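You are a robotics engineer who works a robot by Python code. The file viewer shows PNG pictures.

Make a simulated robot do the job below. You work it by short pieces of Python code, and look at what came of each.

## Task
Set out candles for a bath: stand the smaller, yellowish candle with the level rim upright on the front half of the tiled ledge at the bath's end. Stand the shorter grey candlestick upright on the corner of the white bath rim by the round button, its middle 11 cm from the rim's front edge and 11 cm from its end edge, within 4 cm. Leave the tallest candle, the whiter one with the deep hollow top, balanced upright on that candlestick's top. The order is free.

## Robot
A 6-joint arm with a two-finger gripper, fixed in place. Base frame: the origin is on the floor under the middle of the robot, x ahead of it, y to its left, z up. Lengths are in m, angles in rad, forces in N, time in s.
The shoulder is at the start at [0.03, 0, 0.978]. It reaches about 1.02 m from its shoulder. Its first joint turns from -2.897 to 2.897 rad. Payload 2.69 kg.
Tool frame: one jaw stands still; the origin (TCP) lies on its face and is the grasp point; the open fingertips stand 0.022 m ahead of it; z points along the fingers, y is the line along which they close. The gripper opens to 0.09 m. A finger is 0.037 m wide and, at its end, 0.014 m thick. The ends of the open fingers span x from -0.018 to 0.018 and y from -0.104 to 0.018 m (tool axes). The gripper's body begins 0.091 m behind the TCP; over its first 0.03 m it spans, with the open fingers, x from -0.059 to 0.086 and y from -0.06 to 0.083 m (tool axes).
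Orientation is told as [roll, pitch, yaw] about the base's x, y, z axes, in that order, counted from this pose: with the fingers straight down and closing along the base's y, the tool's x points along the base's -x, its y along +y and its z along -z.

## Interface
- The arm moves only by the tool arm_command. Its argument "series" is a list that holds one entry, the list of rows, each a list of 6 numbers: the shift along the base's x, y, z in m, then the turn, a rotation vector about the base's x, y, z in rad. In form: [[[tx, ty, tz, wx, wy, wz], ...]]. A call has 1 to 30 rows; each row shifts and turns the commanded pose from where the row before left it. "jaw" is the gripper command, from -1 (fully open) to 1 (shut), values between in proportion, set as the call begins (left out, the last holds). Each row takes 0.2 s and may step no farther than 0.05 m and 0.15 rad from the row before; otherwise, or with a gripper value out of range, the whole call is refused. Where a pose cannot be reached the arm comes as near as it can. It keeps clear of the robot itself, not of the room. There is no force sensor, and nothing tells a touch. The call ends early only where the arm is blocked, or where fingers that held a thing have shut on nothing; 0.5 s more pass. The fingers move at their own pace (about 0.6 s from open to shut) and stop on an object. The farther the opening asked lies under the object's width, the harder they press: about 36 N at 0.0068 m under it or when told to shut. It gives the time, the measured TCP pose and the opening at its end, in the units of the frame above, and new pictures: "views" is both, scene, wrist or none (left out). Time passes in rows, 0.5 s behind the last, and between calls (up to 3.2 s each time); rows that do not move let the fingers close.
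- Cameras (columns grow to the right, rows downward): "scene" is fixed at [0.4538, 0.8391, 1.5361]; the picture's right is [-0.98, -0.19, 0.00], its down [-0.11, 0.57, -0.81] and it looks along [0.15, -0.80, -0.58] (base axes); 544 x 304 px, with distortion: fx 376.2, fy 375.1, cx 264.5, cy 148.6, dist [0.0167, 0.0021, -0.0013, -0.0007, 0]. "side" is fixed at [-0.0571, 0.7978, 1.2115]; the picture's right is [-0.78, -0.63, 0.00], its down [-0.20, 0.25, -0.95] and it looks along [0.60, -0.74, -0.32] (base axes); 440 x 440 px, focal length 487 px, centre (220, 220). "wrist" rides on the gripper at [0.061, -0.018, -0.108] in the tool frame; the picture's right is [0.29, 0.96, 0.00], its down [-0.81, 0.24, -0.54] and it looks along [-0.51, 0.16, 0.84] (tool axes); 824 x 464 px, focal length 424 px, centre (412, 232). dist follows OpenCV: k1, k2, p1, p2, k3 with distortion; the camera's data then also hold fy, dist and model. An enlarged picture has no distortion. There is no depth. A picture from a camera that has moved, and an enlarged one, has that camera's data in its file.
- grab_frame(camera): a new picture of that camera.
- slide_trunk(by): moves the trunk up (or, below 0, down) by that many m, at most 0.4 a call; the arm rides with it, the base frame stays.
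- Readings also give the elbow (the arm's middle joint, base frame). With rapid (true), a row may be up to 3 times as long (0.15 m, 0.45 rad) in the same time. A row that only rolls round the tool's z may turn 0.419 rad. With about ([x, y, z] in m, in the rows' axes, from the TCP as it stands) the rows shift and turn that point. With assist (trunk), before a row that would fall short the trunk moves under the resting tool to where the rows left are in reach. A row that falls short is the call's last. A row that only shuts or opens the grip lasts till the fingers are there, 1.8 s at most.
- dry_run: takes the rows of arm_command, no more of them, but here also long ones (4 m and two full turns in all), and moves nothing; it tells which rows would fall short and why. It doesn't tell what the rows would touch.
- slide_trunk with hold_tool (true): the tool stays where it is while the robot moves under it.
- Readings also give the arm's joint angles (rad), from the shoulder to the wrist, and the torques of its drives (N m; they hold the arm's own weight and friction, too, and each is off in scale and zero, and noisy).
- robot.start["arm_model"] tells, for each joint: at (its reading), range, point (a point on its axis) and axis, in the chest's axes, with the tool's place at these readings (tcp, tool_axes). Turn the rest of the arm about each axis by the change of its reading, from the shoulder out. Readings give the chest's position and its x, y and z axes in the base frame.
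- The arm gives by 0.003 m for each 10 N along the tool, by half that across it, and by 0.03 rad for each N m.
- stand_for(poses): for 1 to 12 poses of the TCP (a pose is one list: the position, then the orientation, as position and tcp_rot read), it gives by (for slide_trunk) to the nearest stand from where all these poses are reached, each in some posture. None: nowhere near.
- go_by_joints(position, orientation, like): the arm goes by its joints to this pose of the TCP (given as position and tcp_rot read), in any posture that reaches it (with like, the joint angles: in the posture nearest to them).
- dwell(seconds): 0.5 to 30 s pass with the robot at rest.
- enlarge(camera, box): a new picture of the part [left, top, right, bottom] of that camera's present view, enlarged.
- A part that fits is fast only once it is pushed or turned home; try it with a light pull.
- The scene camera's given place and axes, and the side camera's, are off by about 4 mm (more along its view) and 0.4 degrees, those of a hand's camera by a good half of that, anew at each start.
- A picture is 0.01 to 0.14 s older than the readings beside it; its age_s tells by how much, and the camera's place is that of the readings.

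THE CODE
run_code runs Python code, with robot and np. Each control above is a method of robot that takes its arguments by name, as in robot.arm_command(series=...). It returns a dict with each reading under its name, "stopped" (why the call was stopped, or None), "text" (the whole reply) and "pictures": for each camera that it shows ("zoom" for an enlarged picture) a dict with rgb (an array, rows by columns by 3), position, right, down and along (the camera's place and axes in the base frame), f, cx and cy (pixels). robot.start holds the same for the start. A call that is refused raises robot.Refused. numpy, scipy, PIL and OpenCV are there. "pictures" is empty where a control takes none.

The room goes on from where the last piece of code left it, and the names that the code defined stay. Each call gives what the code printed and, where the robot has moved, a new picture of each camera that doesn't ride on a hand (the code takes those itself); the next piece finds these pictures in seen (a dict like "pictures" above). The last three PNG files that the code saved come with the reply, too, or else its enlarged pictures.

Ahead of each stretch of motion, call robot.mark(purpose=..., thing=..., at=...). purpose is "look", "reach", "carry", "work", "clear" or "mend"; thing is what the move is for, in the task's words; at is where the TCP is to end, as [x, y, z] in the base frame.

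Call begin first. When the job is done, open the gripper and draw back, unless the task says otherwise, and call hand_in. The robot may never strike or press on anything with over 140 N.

Request:
begin()

```text
The code runs in /workdir/runs/start0.
t: 0.0
position: [0.3792, -0.3014, 1.1608]
tcp_rot: [-0.001, 0.001, 0.0]
grip_width: 0.0898
joint angles: [0.714, 0.106, 0.0, 1.508, 0.0, 1.527, -0.716]
joint torques: [0.46, -16.58, -0.33, -10.46, 0.18, -0.11, 0.03]
elbow: [0.0931, -0.055, 1.3782]
trunk travel left (down, up): [-0.047, 0.493]
chest position: [0.0007, -0.0014, 0.9771]
chest axes: [[1.0, 0.0004, -0.0018], [-0.0004, 1.0, 0.0012], [0.0018, -0.0012, 1.0]]
at 0 s; pictures: scene, side
```

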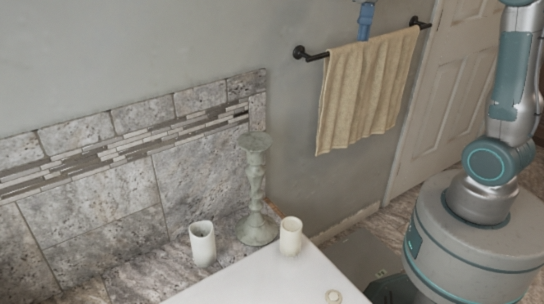

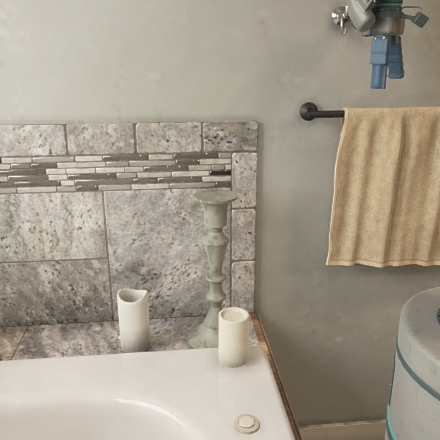

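```python
import json
from PIL import Image
s=robot.start
print(s.keys())
for k,v in s.items():
    if k!='pictures': print(k, v)
for c,p in s['pictures'].items():
    print(c,{k:(v if k!='rgb' else v.shape) for k,v in p.items()})
def save(p,name,scale=1):
    im=Image.fromarray(np.asarray(p['rgb']).astype(np.uint8))
    if scale!=1: im=im.resize((int(im.width*scale),int(im.height*scale)),Image.LANCZOS)
    im.save(name)
w=robot.grab_frame(camera='wrist')
print(w['text'])
w0=w['pictures']['wrist']
print({k:(v if k!='rgb' else v.shape) for k,v in w0.items()})
save(w0,'w0.png')
save(s['pictures']['scene'],'sc0.png',2)
save(s['pictures']['side'],'sd0.png',2)
```

```text
dict_keys(['stopped', 'text', 't', 'position', 'tcp_rot', 'grip_width', 'joint angles', 'joint torques', 'elbow', 'trunk travel left (down, up)', 'chest position', 'chest axes', 'pictures', 'arm_model'])
stopped None
text t: 0.0
position: [0.3792, -0.3014, 1.1608]
tcp_rot: [-0.001, 0.001, 0.0]
grip_width: 0.0898
joint angles: [0.714, 0.106, 0.0, 1.508, 0.0, 1.527, -0.716]
joint torques: [0.46, -16.58, -0.33, -10.46, 0.18, -0.11, 0.03]
elbow: [0.0931, -0.055, 1.3782]
trunk travel left (down, up): [-0.047, 0.493]
chest position: [0.0007, -0.0014, 0.9771]
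chest axes: [[1.0, 0.0004, -0.0018], [-0.0004, 1.0, 0.0012], [0.0018, -0.0012, 1.0]]
t 0.0
position [0.3792, -0.3014, 1.1608]
tcp_rot [-0.001, 0.001, 0.0]
grip_width 0.0898
joint angles [0.714, 0.106, 0.0, 1.508, 0.0, 1.527, -0.716]
joint torques [0.46, -16.58, -0.33, -10.46, 0.18, -0.11, 0.03]
elbow [0.0931, -0.055, 1.3782]
trunk travel left (down, up) [-0.047, 0.493]
chest position [0.0007, -0.0014, 0.9771]
chest axes [[1.0, 0.0004, -0.0018], [-0.0004, 1.0, 0.0012], [0.0018, -0.0012, 1.0]]
arm_model {'at': [0.71454, 0.10577, 0.0, 1.50762, 0.00017, 1.52734, -0.71489], 'range': [[-2.86234, 2.86234], [-1.46608, 2.05949], [0.0, 0.0], [0.03491, 2.56563], [-2.86234, 2.86234], [-2.00713, 2.00713], [-3.00197, 3.00197]], 'point': [[0.0286, 0.001, -0.1724], [0.0283, 0.0012, 0.0007], [0.0378, -0.0071, 0.1217], [0.0897, -0.0522, 0.4], [0.1813, -0.1317, 0.4347], [0.3735, -0.2984, 0.4244], [0.3736, -0.2985, 0.3544]], 'axis': [[0.0018, -0.0012, -1.0], [0.6552, 0.7554, 0.0002], [0.0, 0.0, 0.0], [0.6552, 0.7554, 0.0002], [0.7548, -0.6547, -0.0405], [0.6553, 0.7554, 0.0005], [0.0025, -0.0016, -1.0]], 'slides': [False, False, False, False, False, False, False], 'tcp': [0.3741, -0.2987, 0.1864], 'tool_axes': [[-1.0, -0.0003, -0.0025], [-0.0003, 1.0, -0.0016], [0.0025, -0.0016, -1.0]]}
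scene {'position': array([0.4538, 0.8391, 1.5361]), 'right': array([-0.9826, -0.186 ,  0.    ]), 'down': array([-0.1086,  0.5739, -0.8117]), 'along': array([ 0.151 , -0.7975, -0.5841]), 'f': 376.2, 'cx': 264.5, 'cy': 148.6, 'fy': 375.1, 'dist': array([ 0.0167,  0.0021, -0.0013, -0.0007,  0.    ]), 'model': 'radial', 'age_s': 0.034, 'rgb': (304, 544, 3)}
wrist {'position': array([ 0.3195, -0.3193,  1.2703]), 'right': array([-2.878e-01,  9.577e-01,  7.000e-04]), 'down': array([0.8092, 0.2428, 0.5349]), 'along': array([ 0.5121,  0.1545, -0.8449]), 'f': 423.8, 'cx': 412.0, 'cy': 232.0, 'age_s': 0.038, 'rgb': (464, 824, 3)}
side {'position': array([-0.0571,  0.7978,  1.2115]), 'right': array([-0.7765, -0.6301,  0.    ]), 'down': array([-0.2011,  0.2478, -0.9477]), 'along': array([ 0.5972, -0.7359, -0.3191]), 'f': 487.2, 'cx': 220.0, 'cy': 220.0, 'age_s': 0.045, 'rgb': (440, 440, 3)}
taken
{'position': array([ 0.3195, -0.3193,  1.2703]), 'right': array([-2.878e-01,  9.577e-01,  7.000e-04]), 'down': array([0.8092, 0.2428, 0.5349]), 'along': array([ 0.5121,  0.1545, -0.8449]), 'f': 423.8, 'cx': 412.0, 'cy': 232.0, 'age_s': 0.038, 'rgb': (464, 824, 3)}
at 0 s; pictures: w0.png, sc0.png, sd0.png
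```

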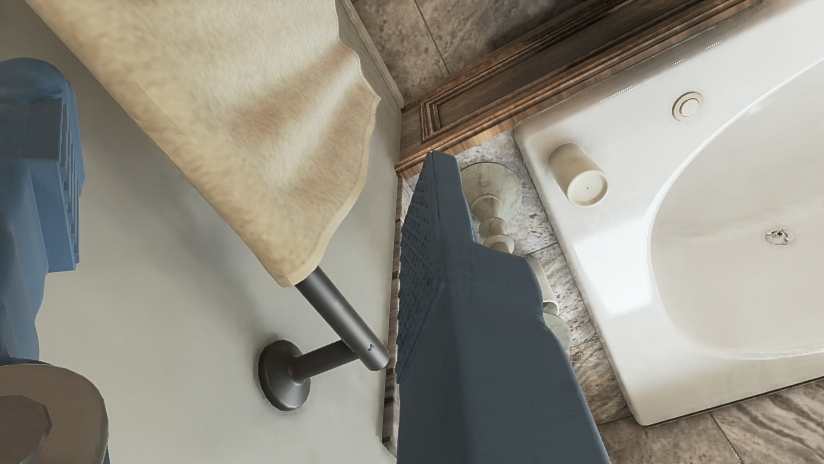

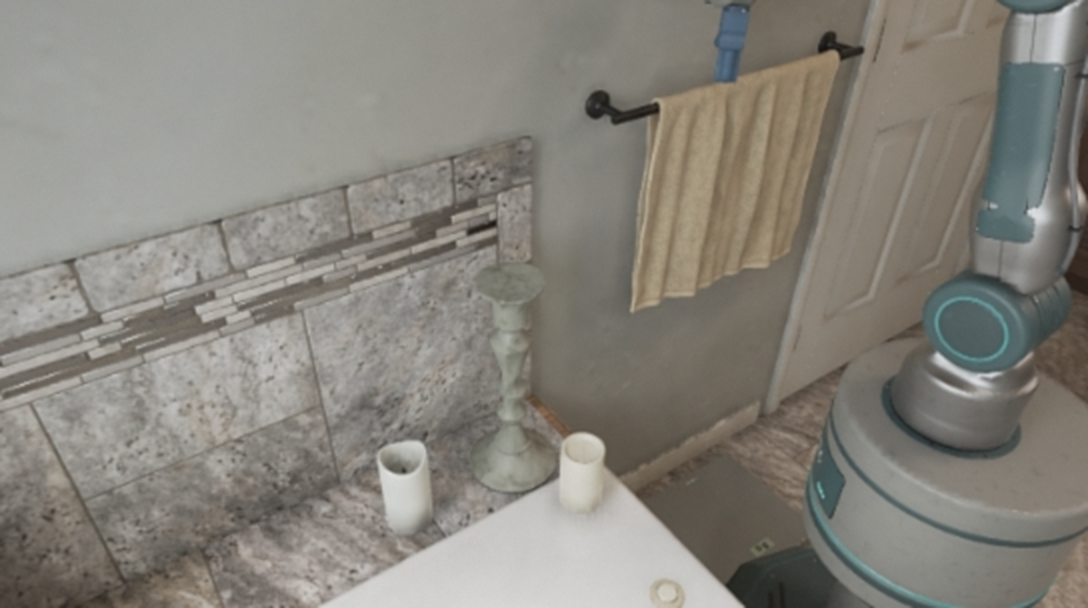

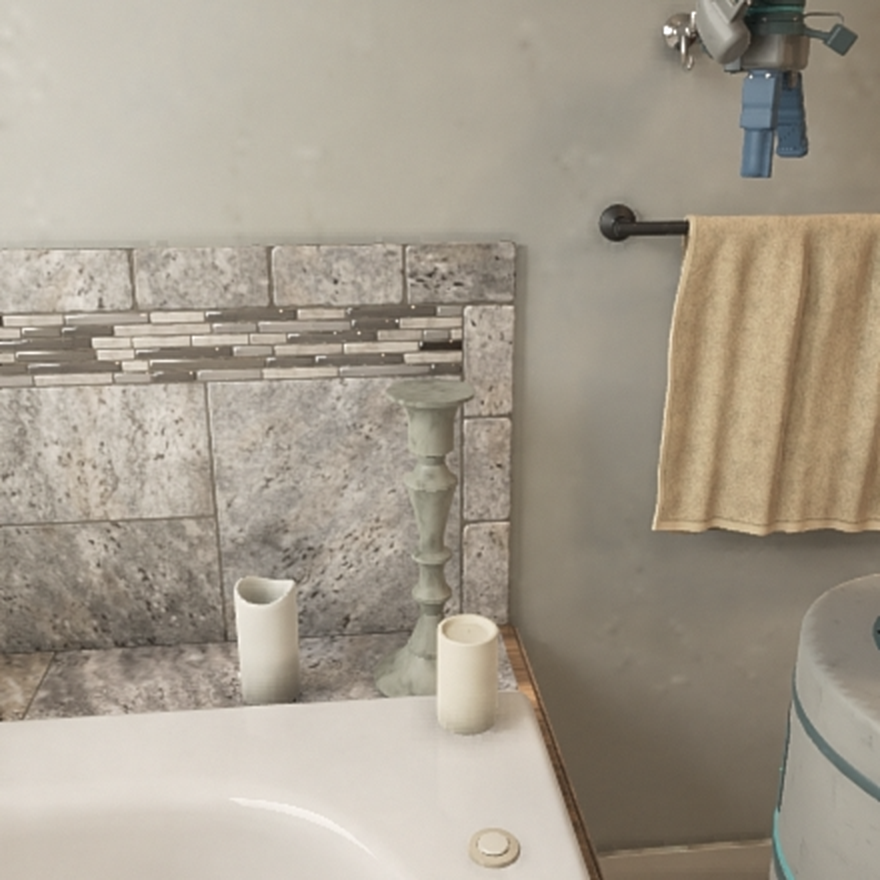

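```python
def meta(p): return {k:(v if k!='rgb' else v.shape) for k,v in p.items()}
zs=robot.enlarge(camera='scene',box=[170,120,330,280])['pictures']['zoom']
zd=robot.enlarge(camera='side',box=[100,180,290,370])['pictures']['zoom']
zw=robot.enlarge(camera='wrist',box=[440,110,680,350])['pictures']['zoom']
for z in (zs,zd,zw): print(meta(z))
save(zs,'zs.png');save(zd,'zd.png');save(zw,'zw.png')
```

```text
{'position': array([0.4538, 0.8391, 1.5361]), 'right': array([-0.9826, -0.186 ,  0.    ]), 'down': array([-0.1086,  0.5739, -0.8117]), 'along': array([ 0.151 , -0.7975, -0.5841]), 'f': 720.7, 'cx': 299.5, 'cy': 54.9, 'age_s': 0.034, 'rgb': (307, 544, 3)}
{'position': array([-0.0571,  0.7978,  1.2115]), 'right': array([-0.7765, -0.6301,  0.    ]), 'down': array([-0.2011,  0.2478, -0.9477]), 'along': array([ 0.5972, -0.7359, -0.3191]), 'f': 1128.2, 'cx': 277.9, 'cy': 92.6, 'age_s': 0.045, 'rgb': (440, 440, 3)}
{'position': array([ 0.3195, -0.3193,  1.2703]), 'right': array([-2.878e-01,  9.577e-01,  7.000e-04]), 'down': array([0.8092, 0.2428, 0.5349]), 'along': array([ 0.5121,  0.1545, -0.8449]), 'f': 819.3, 'cx': 125.9, 'cy': 235.9, 'age_s': 0.038, 'rgb': (464, 824, 3)}
at 0 s; pictures: zs.png, zd.png, zw.png
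```

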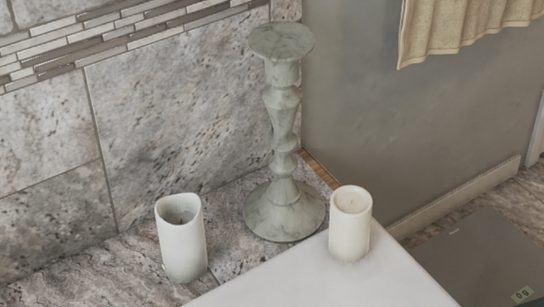

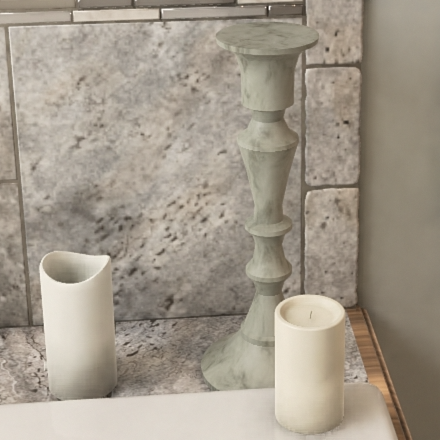

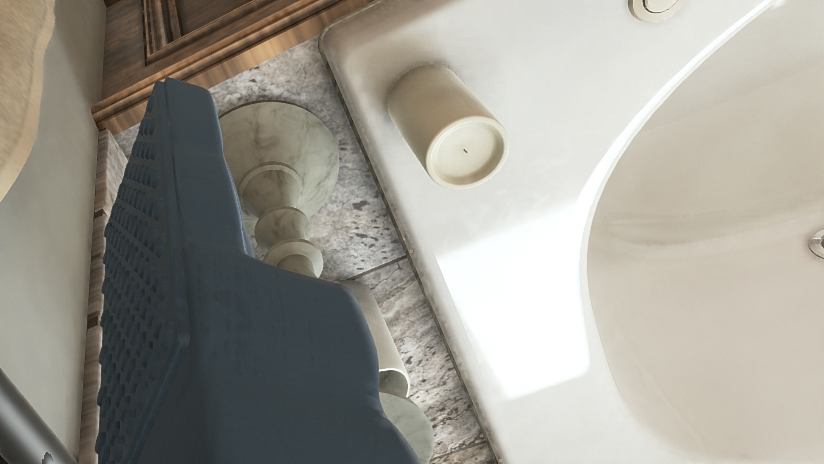

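```python
from PIL import ImageDraw
import cv2
def ray(p,u,v):
    fy=p.get('fy',p['f'])
    if 'dist' in p and p['dist'] is not None:
        K=np.array([[p['f'],0,p['cx']],[0,fy,p['cy']],[0,0,1]])
        xy=cv2.undistortPoints(np.array([[[u,v]]],float),K,np.array(p['dist']))[0,0]
    else: xy=((u-p['cx'])/p['f'],(v-p['cy'])/fy)
    d=np.array(p['right'])*xy[0]+np.array(p['down'])*xy[1]+np.array(p['along'])
    return np.array(p['position']),d/np.linalg.norm(d)
def proj(p,X):
    X=np.atleast_2d(X)-np.array(p['position'])
    z=X@p['along'];x=X@p['right']/z;y=X@p['down']/z
    if 'dist' in p and p['dist'] is not None:
        k1,k2,p1,p2,k3=p['dist'];r2=x*x+y*y;k=1+k1*r2+k2*r2*r2
        x,y=x*k+2*p1*x*y+p2*(r2+2*x*x),y*k+p1*(r2+2*y*y)+2*p2*x*y
    return np.stack([p['f']*x+p['cx'],p.get('fy',p['f'])*y+p['cy']],1)
def tri(*obs):
    A=np.zeros((3,3));b=np.zeros(3);R=[ray(*o) for o in obs]
    for o,d in R:
        M=np.eye(3)-np.outer(d,d);A+=M;b+=M@o
    X=np.linalg.solve(A,b)
    return X.round(4),[round(float(np.linalg.norm(np.cross(X-o,d))),4) for o,d in R]
def onz(p,u,v,z):
    o,d=ray(p,u,v);return o+d*(z-o[2])/d[2]
def zoom(cam,cx,cy,k):
    W,H={'scene':(544,304),'side':(440,440),'wrist':(824,464)}[cam]
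    w,h=W/k,H/k
    l=min(max(cx-w/2,0),W-w);t=min(max(cy-h/2,0),H-h)
    return robot.enlarge(camera=cam,box=[int(l),int(t),int(l+w),int(t+h)])['pictures']['zoom']
a1=zoom('scene',288,234,5);a2=zoom('side',235,337,5);a3=zoom('wrist',565,165,4.5)
save(a1,'a1.png',2);save(a2,'a2.png',2);save(a3,'a3.png',1)
for z in (a1,a2,a3): print(meta(z))
```

```text
{'position': array([0.4538, 0.8391, 1.5361]), 'right': array([-0.9826, -0.186 ,  0.    ]), 'down': array([-0.1086,  0.5739, -0.8117]), 'along': array([ 0.151 , -0.7975, -0.5841]), 'f': 1878.5, 'cx': 157.0, 'cy': -271.8, 'age_s': 0.034, 'rgb': (307, 544, 3)}
{'position': array([-0.0571,  0.7978,  1.2115]), 'right': array([-0.7765, -0.6301,  0.    ]), 'down': array([-0.2011,  0.2478, -0.9477]), 'along': array([ 0.5972, -0.7359, -0.3191]), 'f': 2435.9, 'cx': 145.0, 'cy': -365.0, 'age_s': 0.045, 'rgb': (440, 440, 3)}
{'position': array([ 0.3195, -0.3193,  1.2703]), 'right': array([-2.878e-01,  9.577e-01,  7.000e-04]), 'down': array([0.8092, 0.2428, 0.5349]), 'along': array([ 0.5121,  0.1545, -0.8449]), 'f': 1908.1, 'cx': -274.7, 'cy': 535.9, 'age_s': 0.038, 'rgb': (464, 824, 3)}
at 0 s; pictures: a1.png, a2.png, a3.png
```

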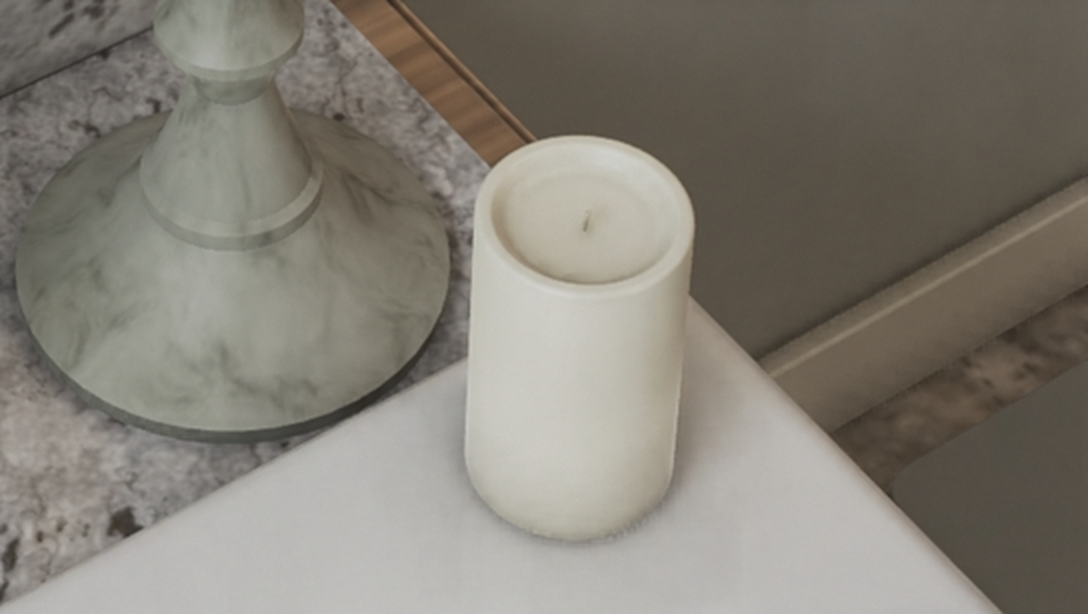

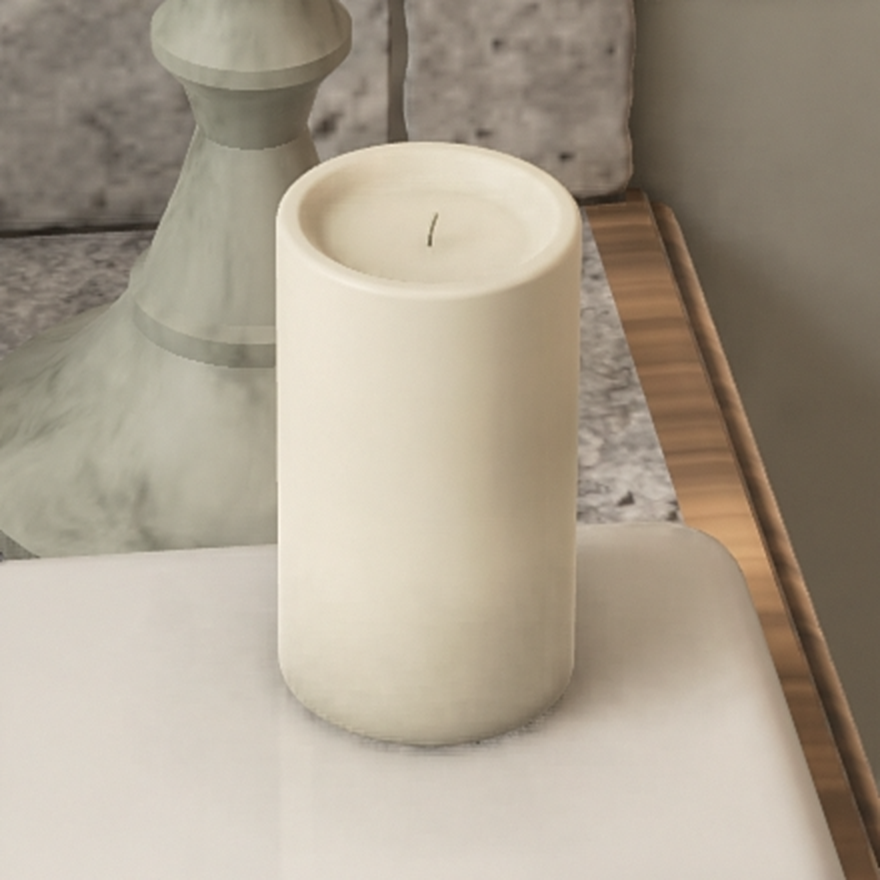

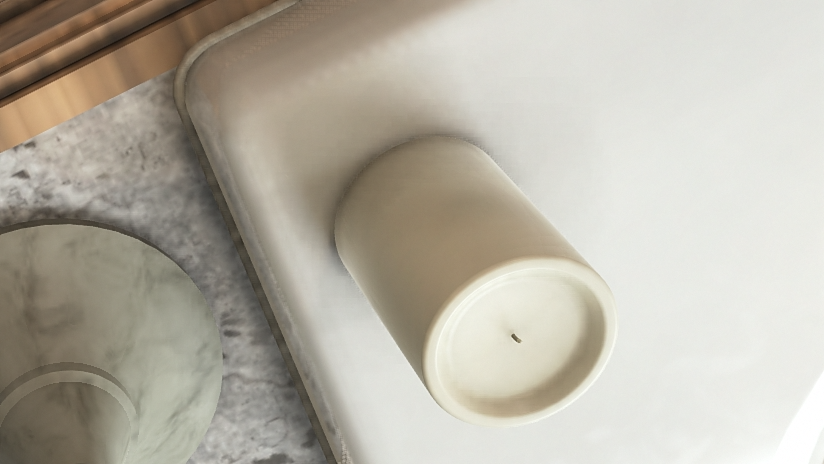

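```python
print('wick base',tri((a1,585/2,231/2),(a2,430/2,246/2),(a3,512,336)))
print('wick tip',tri((a1,589/2,211/2),(a2,437/2,213/2),(a3,521,341)))
print('top centre',tri((a1,584/2,215/2),(a2,429/2,219/2),(a3,520,341)))
b1=zoom('scene',333,290,6);b2=zoom('side',247,420,6);b3=zoom('wrist',687,106,6)
save(b1,'a1.png',2);save(b2,'a2.png',2);save(b3,'a3.png',1)
```

```text
wick base (array([0.5237, 0.0338, 0.6615]), [0.0028, 0.0022, 0.0042])
wick tip (array([0.5224, 0.0331, 0.6697]), [0.0023, 0.002, 0.0036])
top centre (array([0.5236, 0.0338, 0.6681]), [0.0022, 0.0019, 0.0031])
at 0 s; pictures: a1.png, a2.png, a3.png
```

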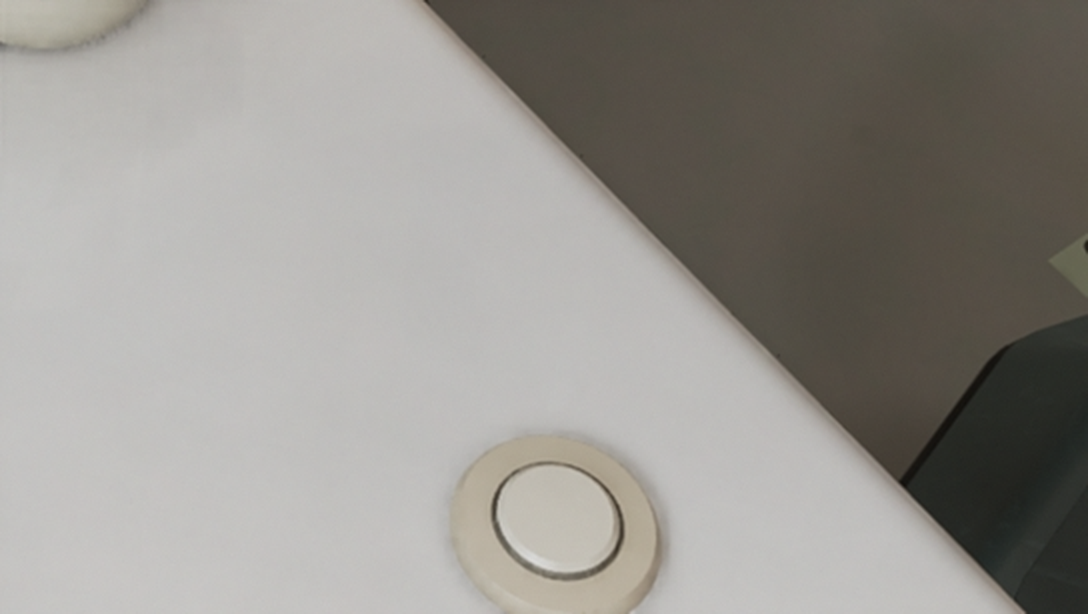

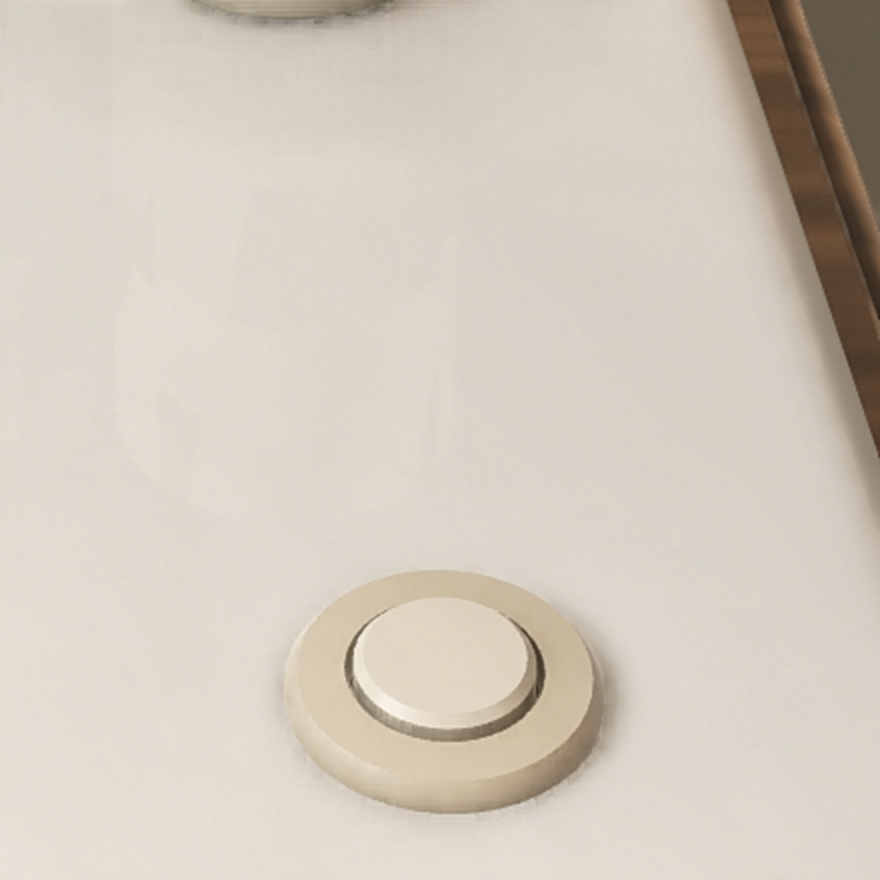

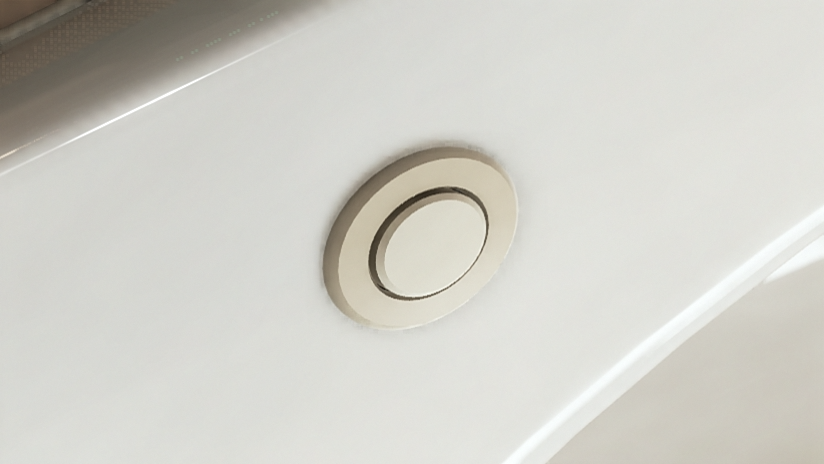

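```python
print('button top',tri((b1,557/2,513/2),(b2,445/2,656/2),(b3,435,247)))
c1=zoom('scene',256,160,4.5);c2=zoom('side',215,230,4.5);c4=zoom('side',215,305,4.5)
save(c1,'a1.png',2);save(c2,'a2.png',2);save(c4,'a3.png',2)
```

```text
button top (array([0.3774, 0.1843, 0.561 ]), [0.0016, 0.0025, 0.0034])
at 0 s; pictures: a1.png, a2.png, a3.png
```

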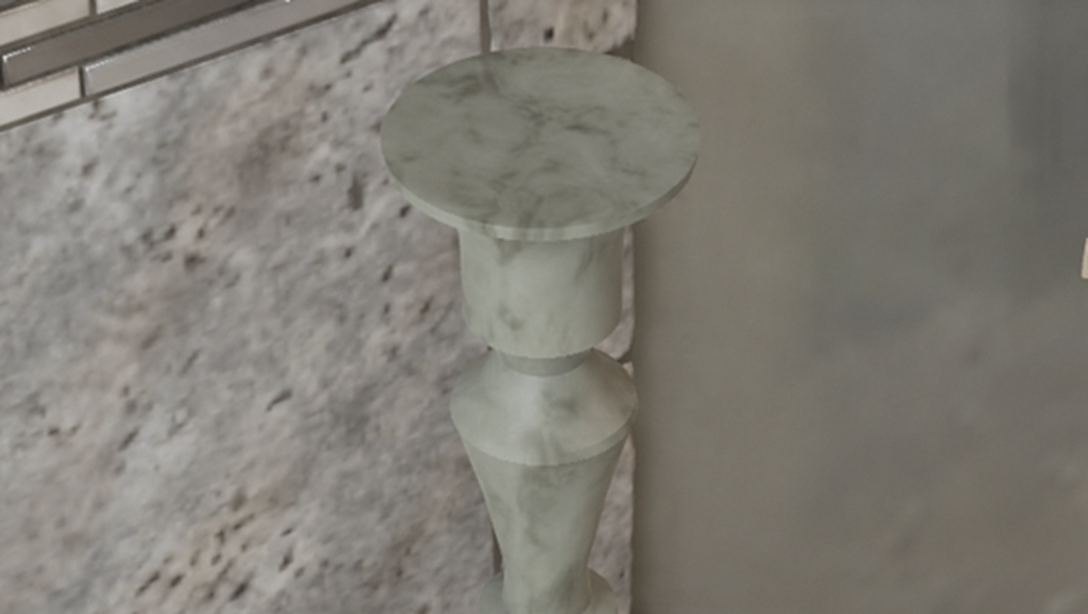

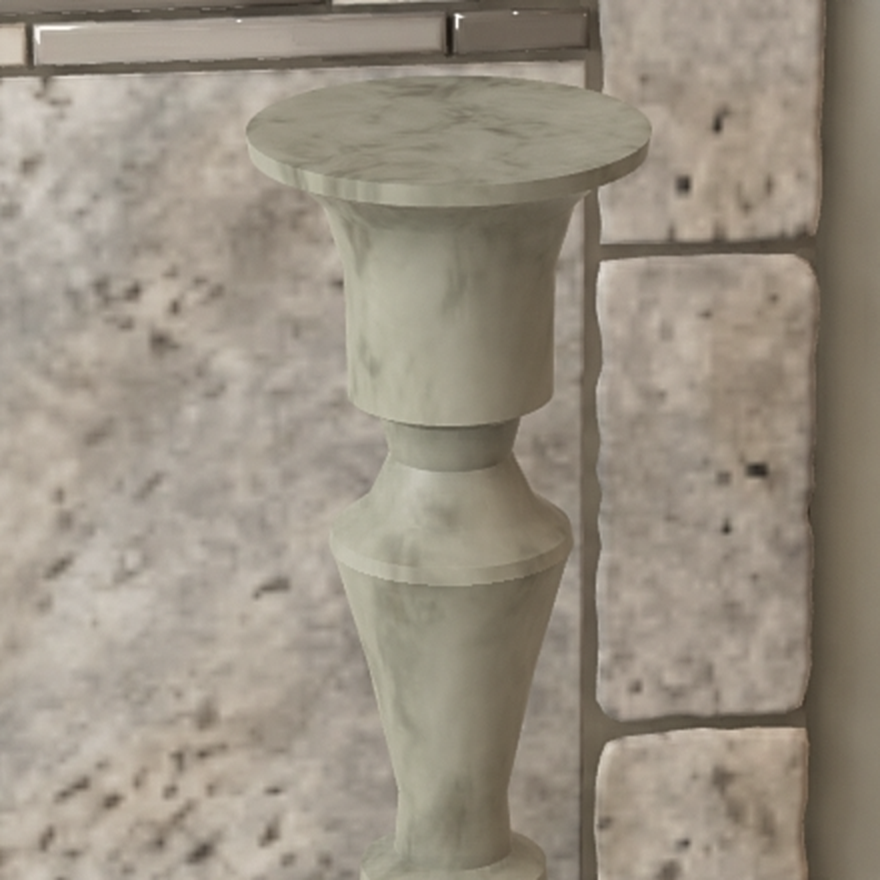

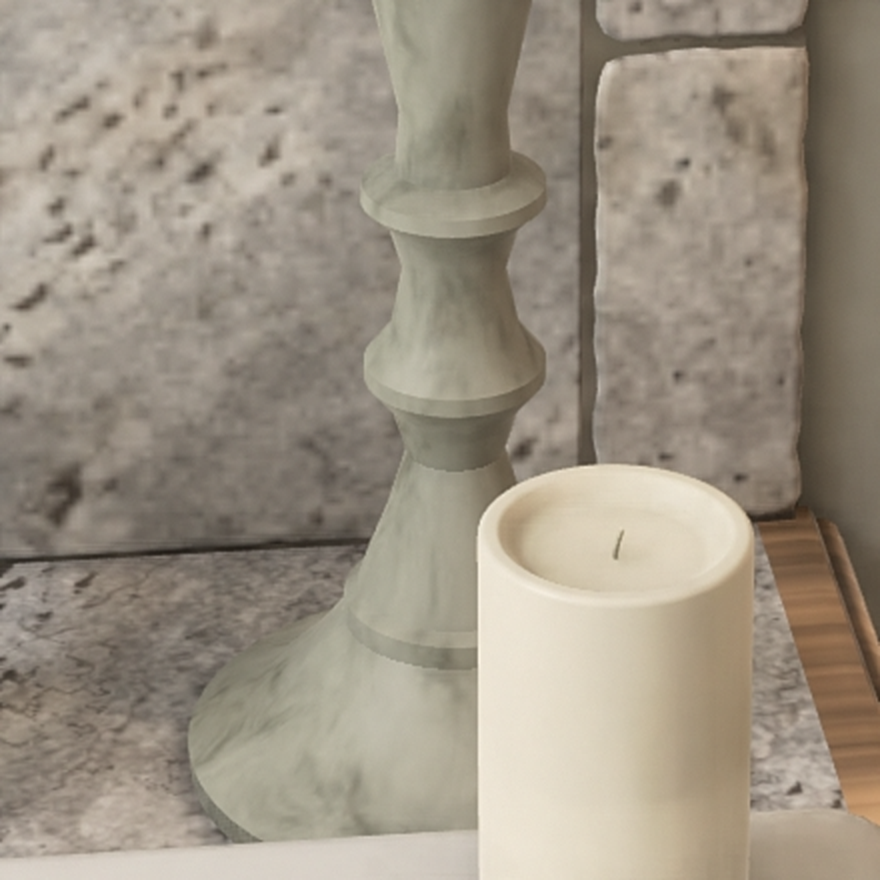

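```python
print('stick top',tri((c1,541/2,137/2),(c2,449/2,129/2)))
print('stick mark',tri((c1,583/2,127/2),(c2,497/2,130/2)))
d1=zoom('scene',203,244,4.5);d2=zoom('side',134,322,5);d3=zoom('wrist',510,260,2.2)
save(d1,'a1.png',2);save(d2,'a2.png',2);save(d3,'a3.png',1.5)
```

```text
stick top (array([ 0.6536, -0.0627,  0.8991]), [0.0016, 0.0016])
stick mark (array([ 0.6407, -0.0677,  0.9006]), [0.0024, 0.0024])
at 0 s; pictures: a1.png, a2.png, a3.png
```

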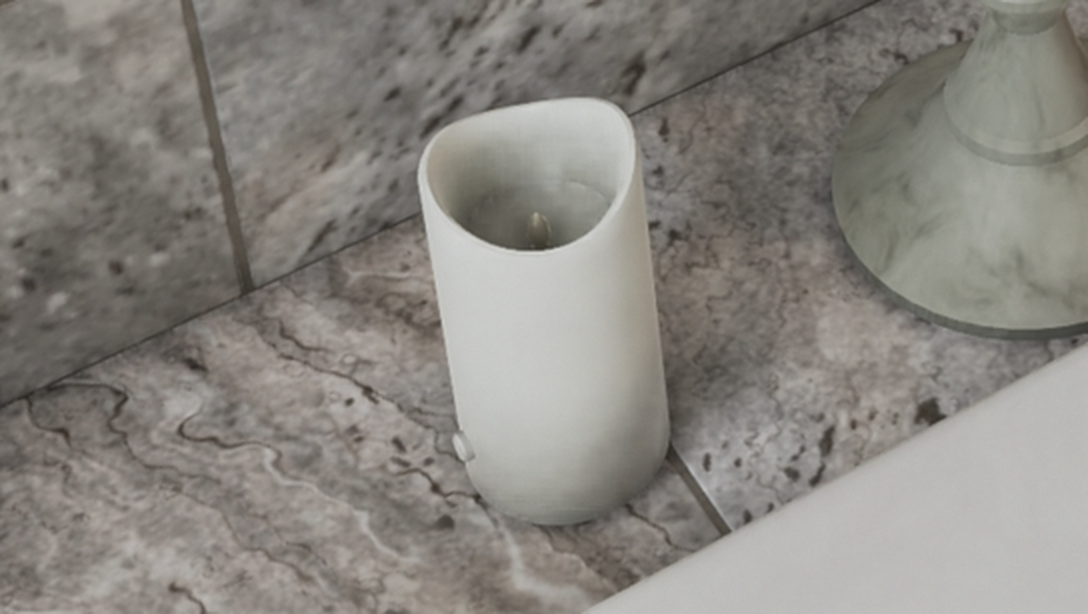

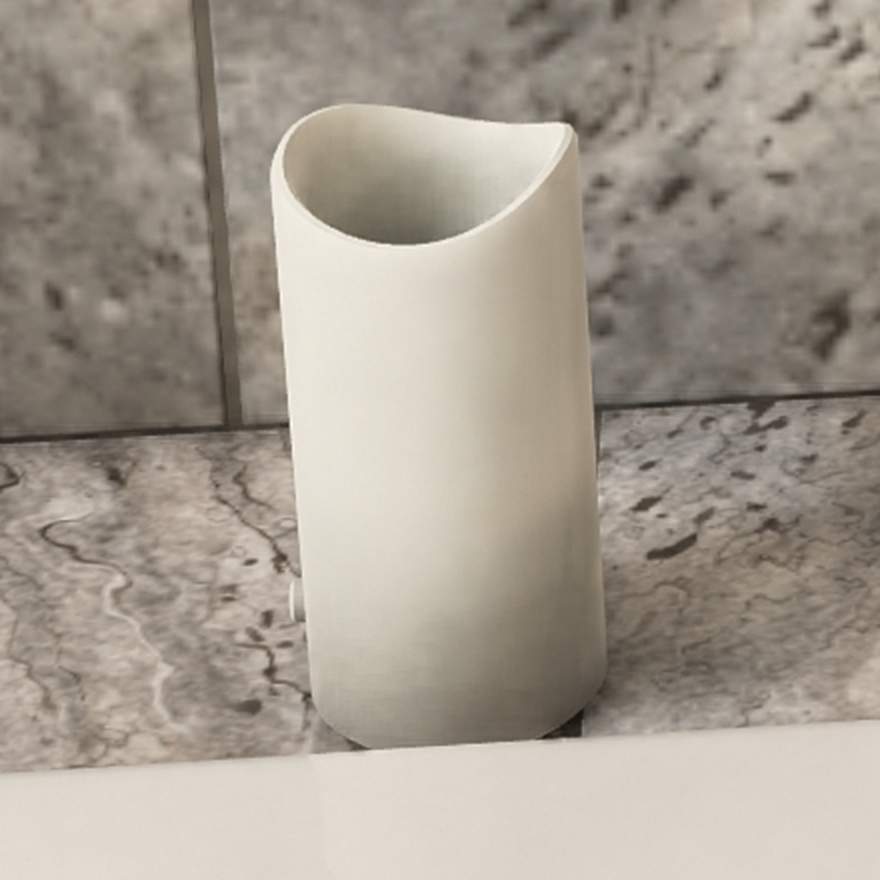

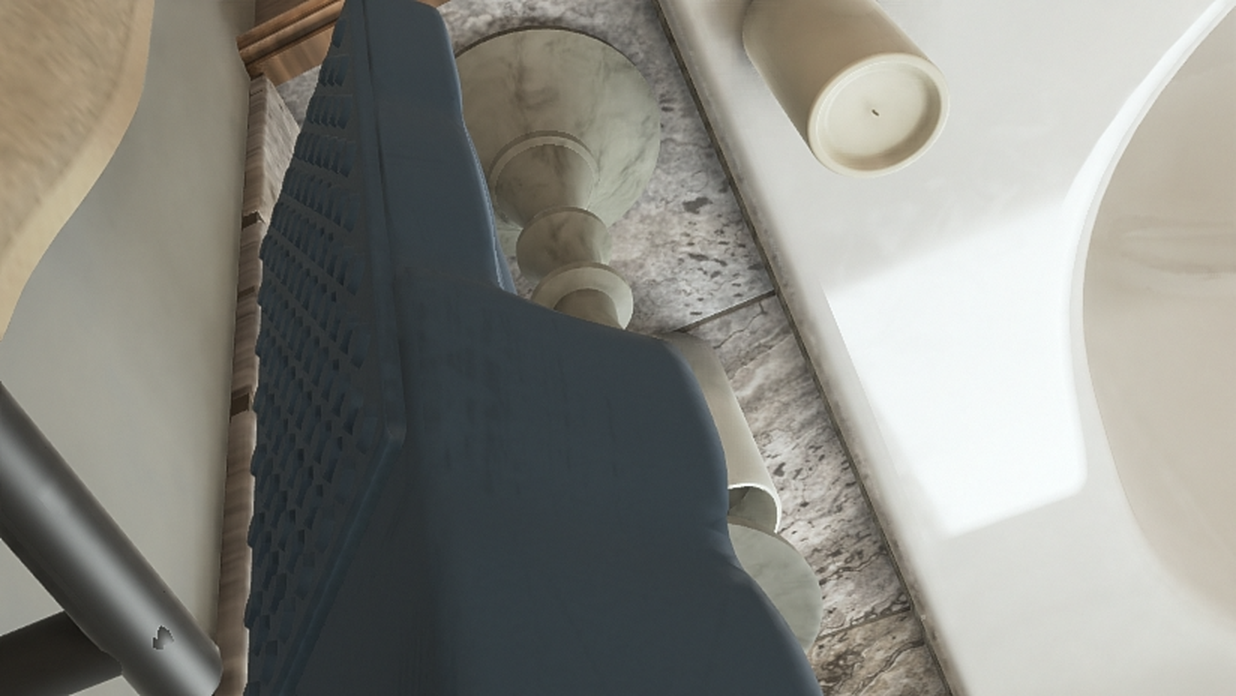

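```python
from scipy.optimize import least_squares
print('white btn',tri((d1,460/2,447/2),(d2,293/2,599/2)))
print('grout foot',tri((d1,248/2,291/2),(d2,235/2,428/2)))
print('squiggle',tri((d1,181/2,428/2),(d2,44/2,535/2)))
print('blob',tri((d1,928/2,410/2),(d3,695/1.5,205/1.5)))
print('spot',tri((d1,443/2,522/2),(d2,248/2,707/2)))
# yellow bottom
for z in (0.54,0.545,0.55,0.555):
    print(z,[np.round(np.linalg.norm(onz(p,u,v,z)[:2]-onz(p,uc,vc,0.668)[:2]),4) for p,u,v,uc,vc in ((a1,570/2,542/2,584/2,215/2),(a2,428/2,746/2,429/2,219/2),(a3,385,152,520,341))])
print('r top',[np.linalg.norm(onz(p,*a,0.666)-onz(p,*b,0.666))/2 for p,a,b in ((a1,(474/2,215/2),(694/2,222/2)),(a2,(276/2,222/2),(582/2,222/2)))])
e1=zoom('scene',235,240,2.2);e2=zoom('side',180,340,1.8);e3=zoom('wrist',560,200,1.6)
def ortho(p,z,x0=0.25,x1=1.05,y0=-0.3,y1=0.4,res=0.001):
    xs=np.arange(x1,x0,-res);ys=np.arange(y1,y0,-res)
    X,Y=np.meshgrid(xs,ys,indexing='ij')
    uv=proj(p,np.stack([X.ravel(),Y.ravel(),np.full(X.size,z)],1)).astype(np.float32)-0.5
    return cv2.remap(np.asarray(p['rgb']).astype(np.uint8),uv[:,0].reshape(X.shape),uv[:,1].reshape(X.shape),cv2.INTER_CUBIC)
Image.fromarray(np.hstack([ortho(e,0.55) for e in (e1,e2,e3)])).save('o.png')
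```

```text
white btn (array([0.8273, 0.1148, 0.5281]), [0.0023, 0.0023])
grout foot (array([0.9423, 0.0417, 0.5025]), [0.0025, 0.0025])
squiggle (array([0.9434, 0.1063, 0.4989]), [0.0035, 0.0035])
blob (array([0.6701, 0.0492, 0.5088]), [0.0013, 0.0013])
spot (array([0.8325, 0.1276, 0.5005]), [0.0023, 0.0023])
0.54 [np.float64(0.0229), np.float64(0.0129), np.float64(0.0248)]
0.545 [np.float64(0.0268), np.float64(0.0199), np.float64(0.0274)]
0.55 [np.float64(0.0308), np.float64(0.0269), np.float64(0.03)]
0.555 [np.float64(0.0347), np.float64(0.0339), np.float64(0.0326)]
r top [np.float64(0.03397196520236089), np.float64(0.03397123587584026)]
at 0 s; pictures: none, as the robot has not moved
```

View /workdir/runs/start0/o.png

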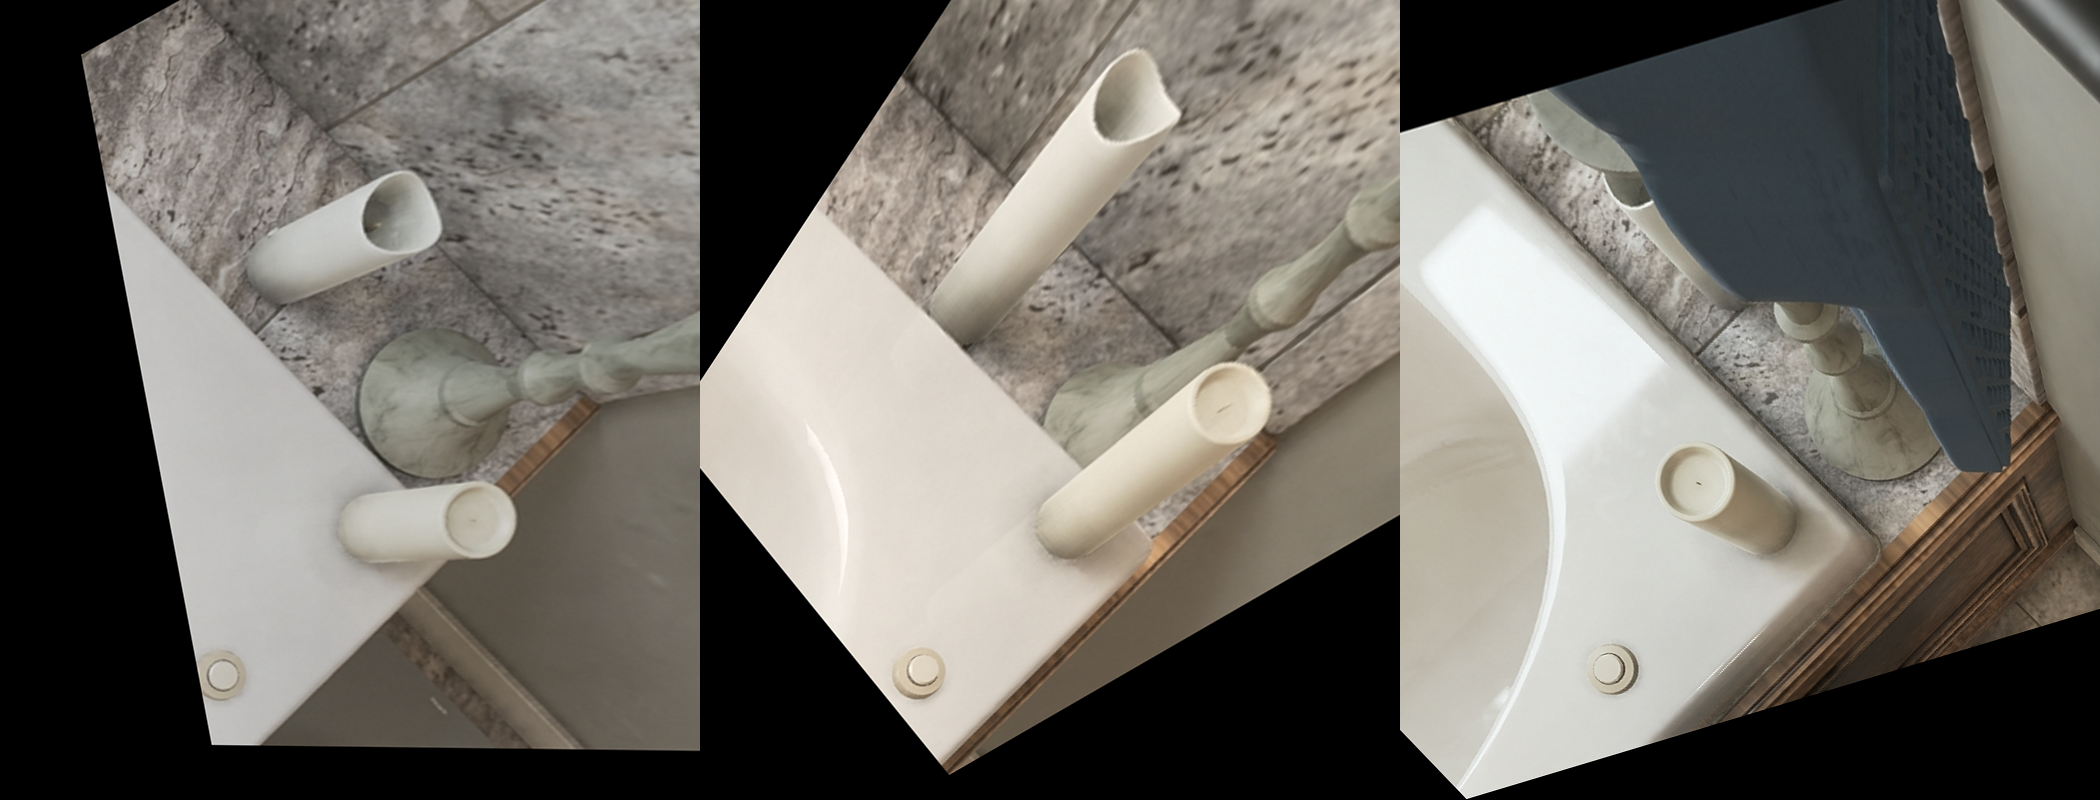

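```python
g1=zoom('scene',366,25,5);g2=zoom('side',385,50,4)
save(g1,'a1.png',2);save(g2,'a2.png',2)
g3=zoom('wrist',650,380,2.2);save(g3,'a3.png',1.2)
```

```text
at 0 s; pictures: a1.png, a2.png, a3.png
```

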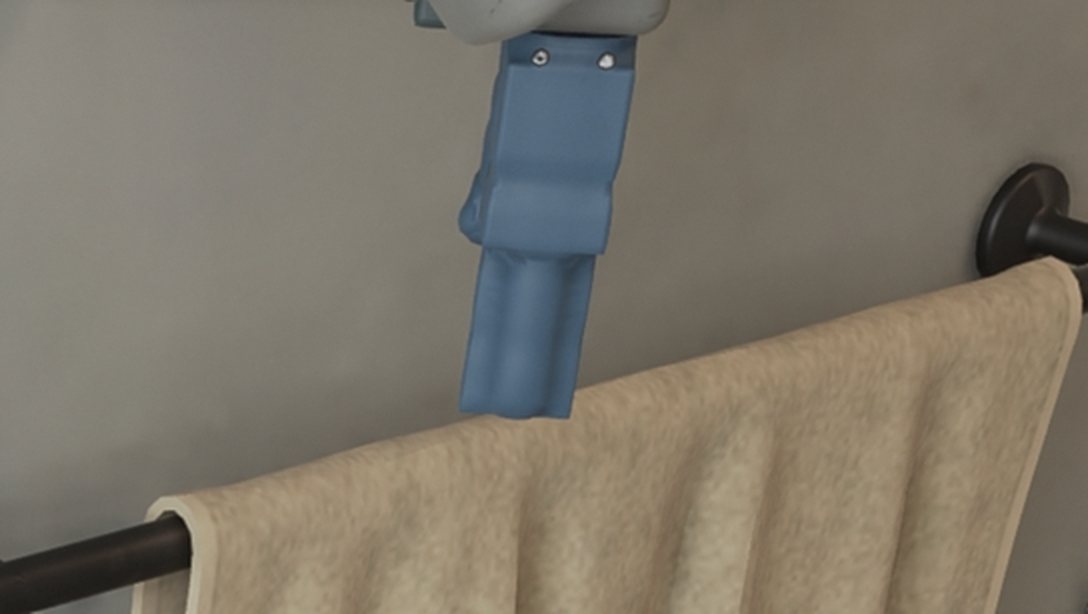

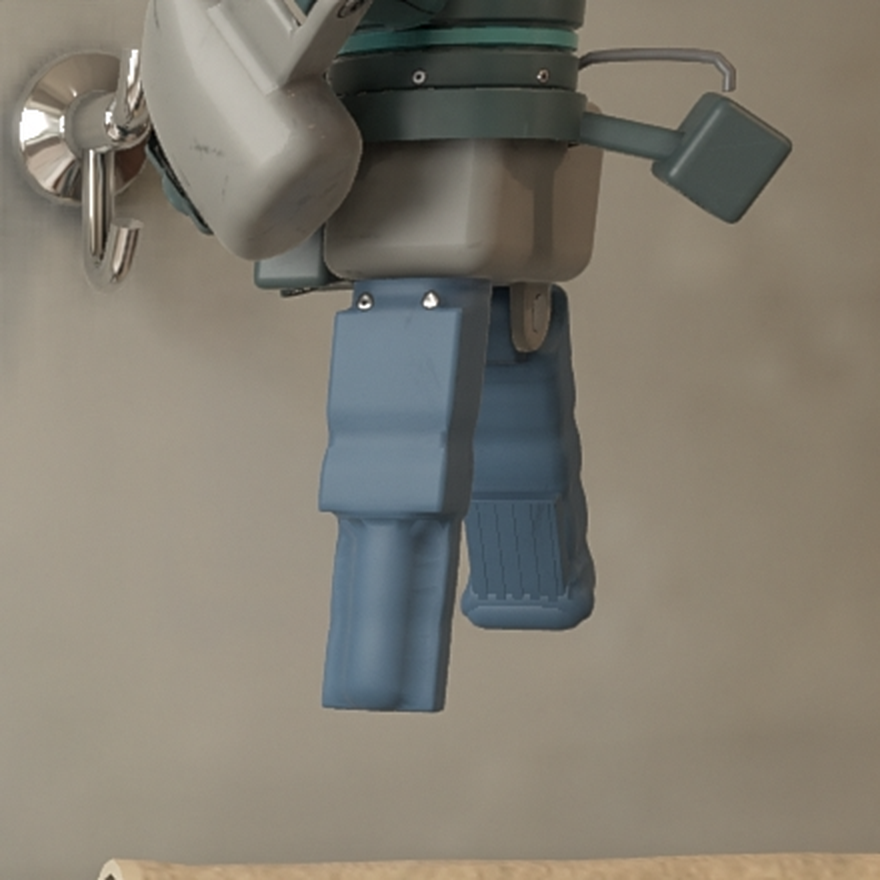

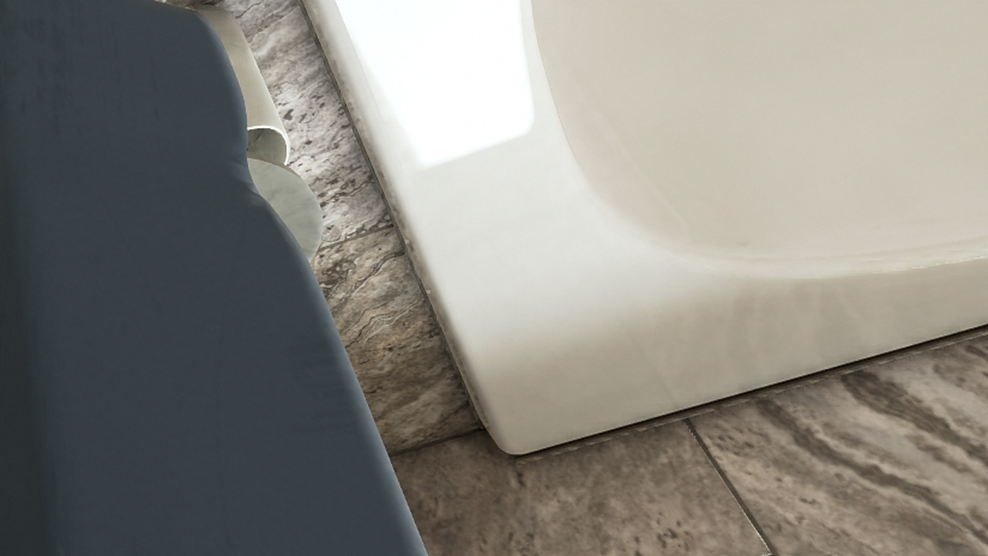

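```python
from scipy.spatial.transform import Rotation as Rot
R0=np.diag([-1.,1,-1])
def Rof(rpy): return Rot.from_euler('xyz',rpy).as_matrix()@R0
def rpyof(R): return Rot.from_matrix(R@R0.T).as_euler('xyz')
P0=np.array(s['position']);Rs=Rof(s['tcp_rot'])
print('cam in tool',Rs.T@(w0['position']-P0),Rs.T@w0['right'],Rs.T@w0['down'],Rs.T@w0['along'])
h1=zoom('wrist',100,170,1.8);save(h1,'a1.png',1.5)
h2=zoom('wrist',450,280,1.6);save(h2,'a2.png',1.5)
h3=zoom('side',388,60,6);save(h3,'a3.png',2)
```

```text
cam in tool [ 0.05980947 -0.01800943 -0.10942229] [ 0.28780056  0.95769911 -0.0013699 ] [-0.8086647   0.24226417 -0.53595146] [-0.51294464  0.15534431  0.84423256]
at 0 s; pictures: a1.png, a2.png, a3.png
```

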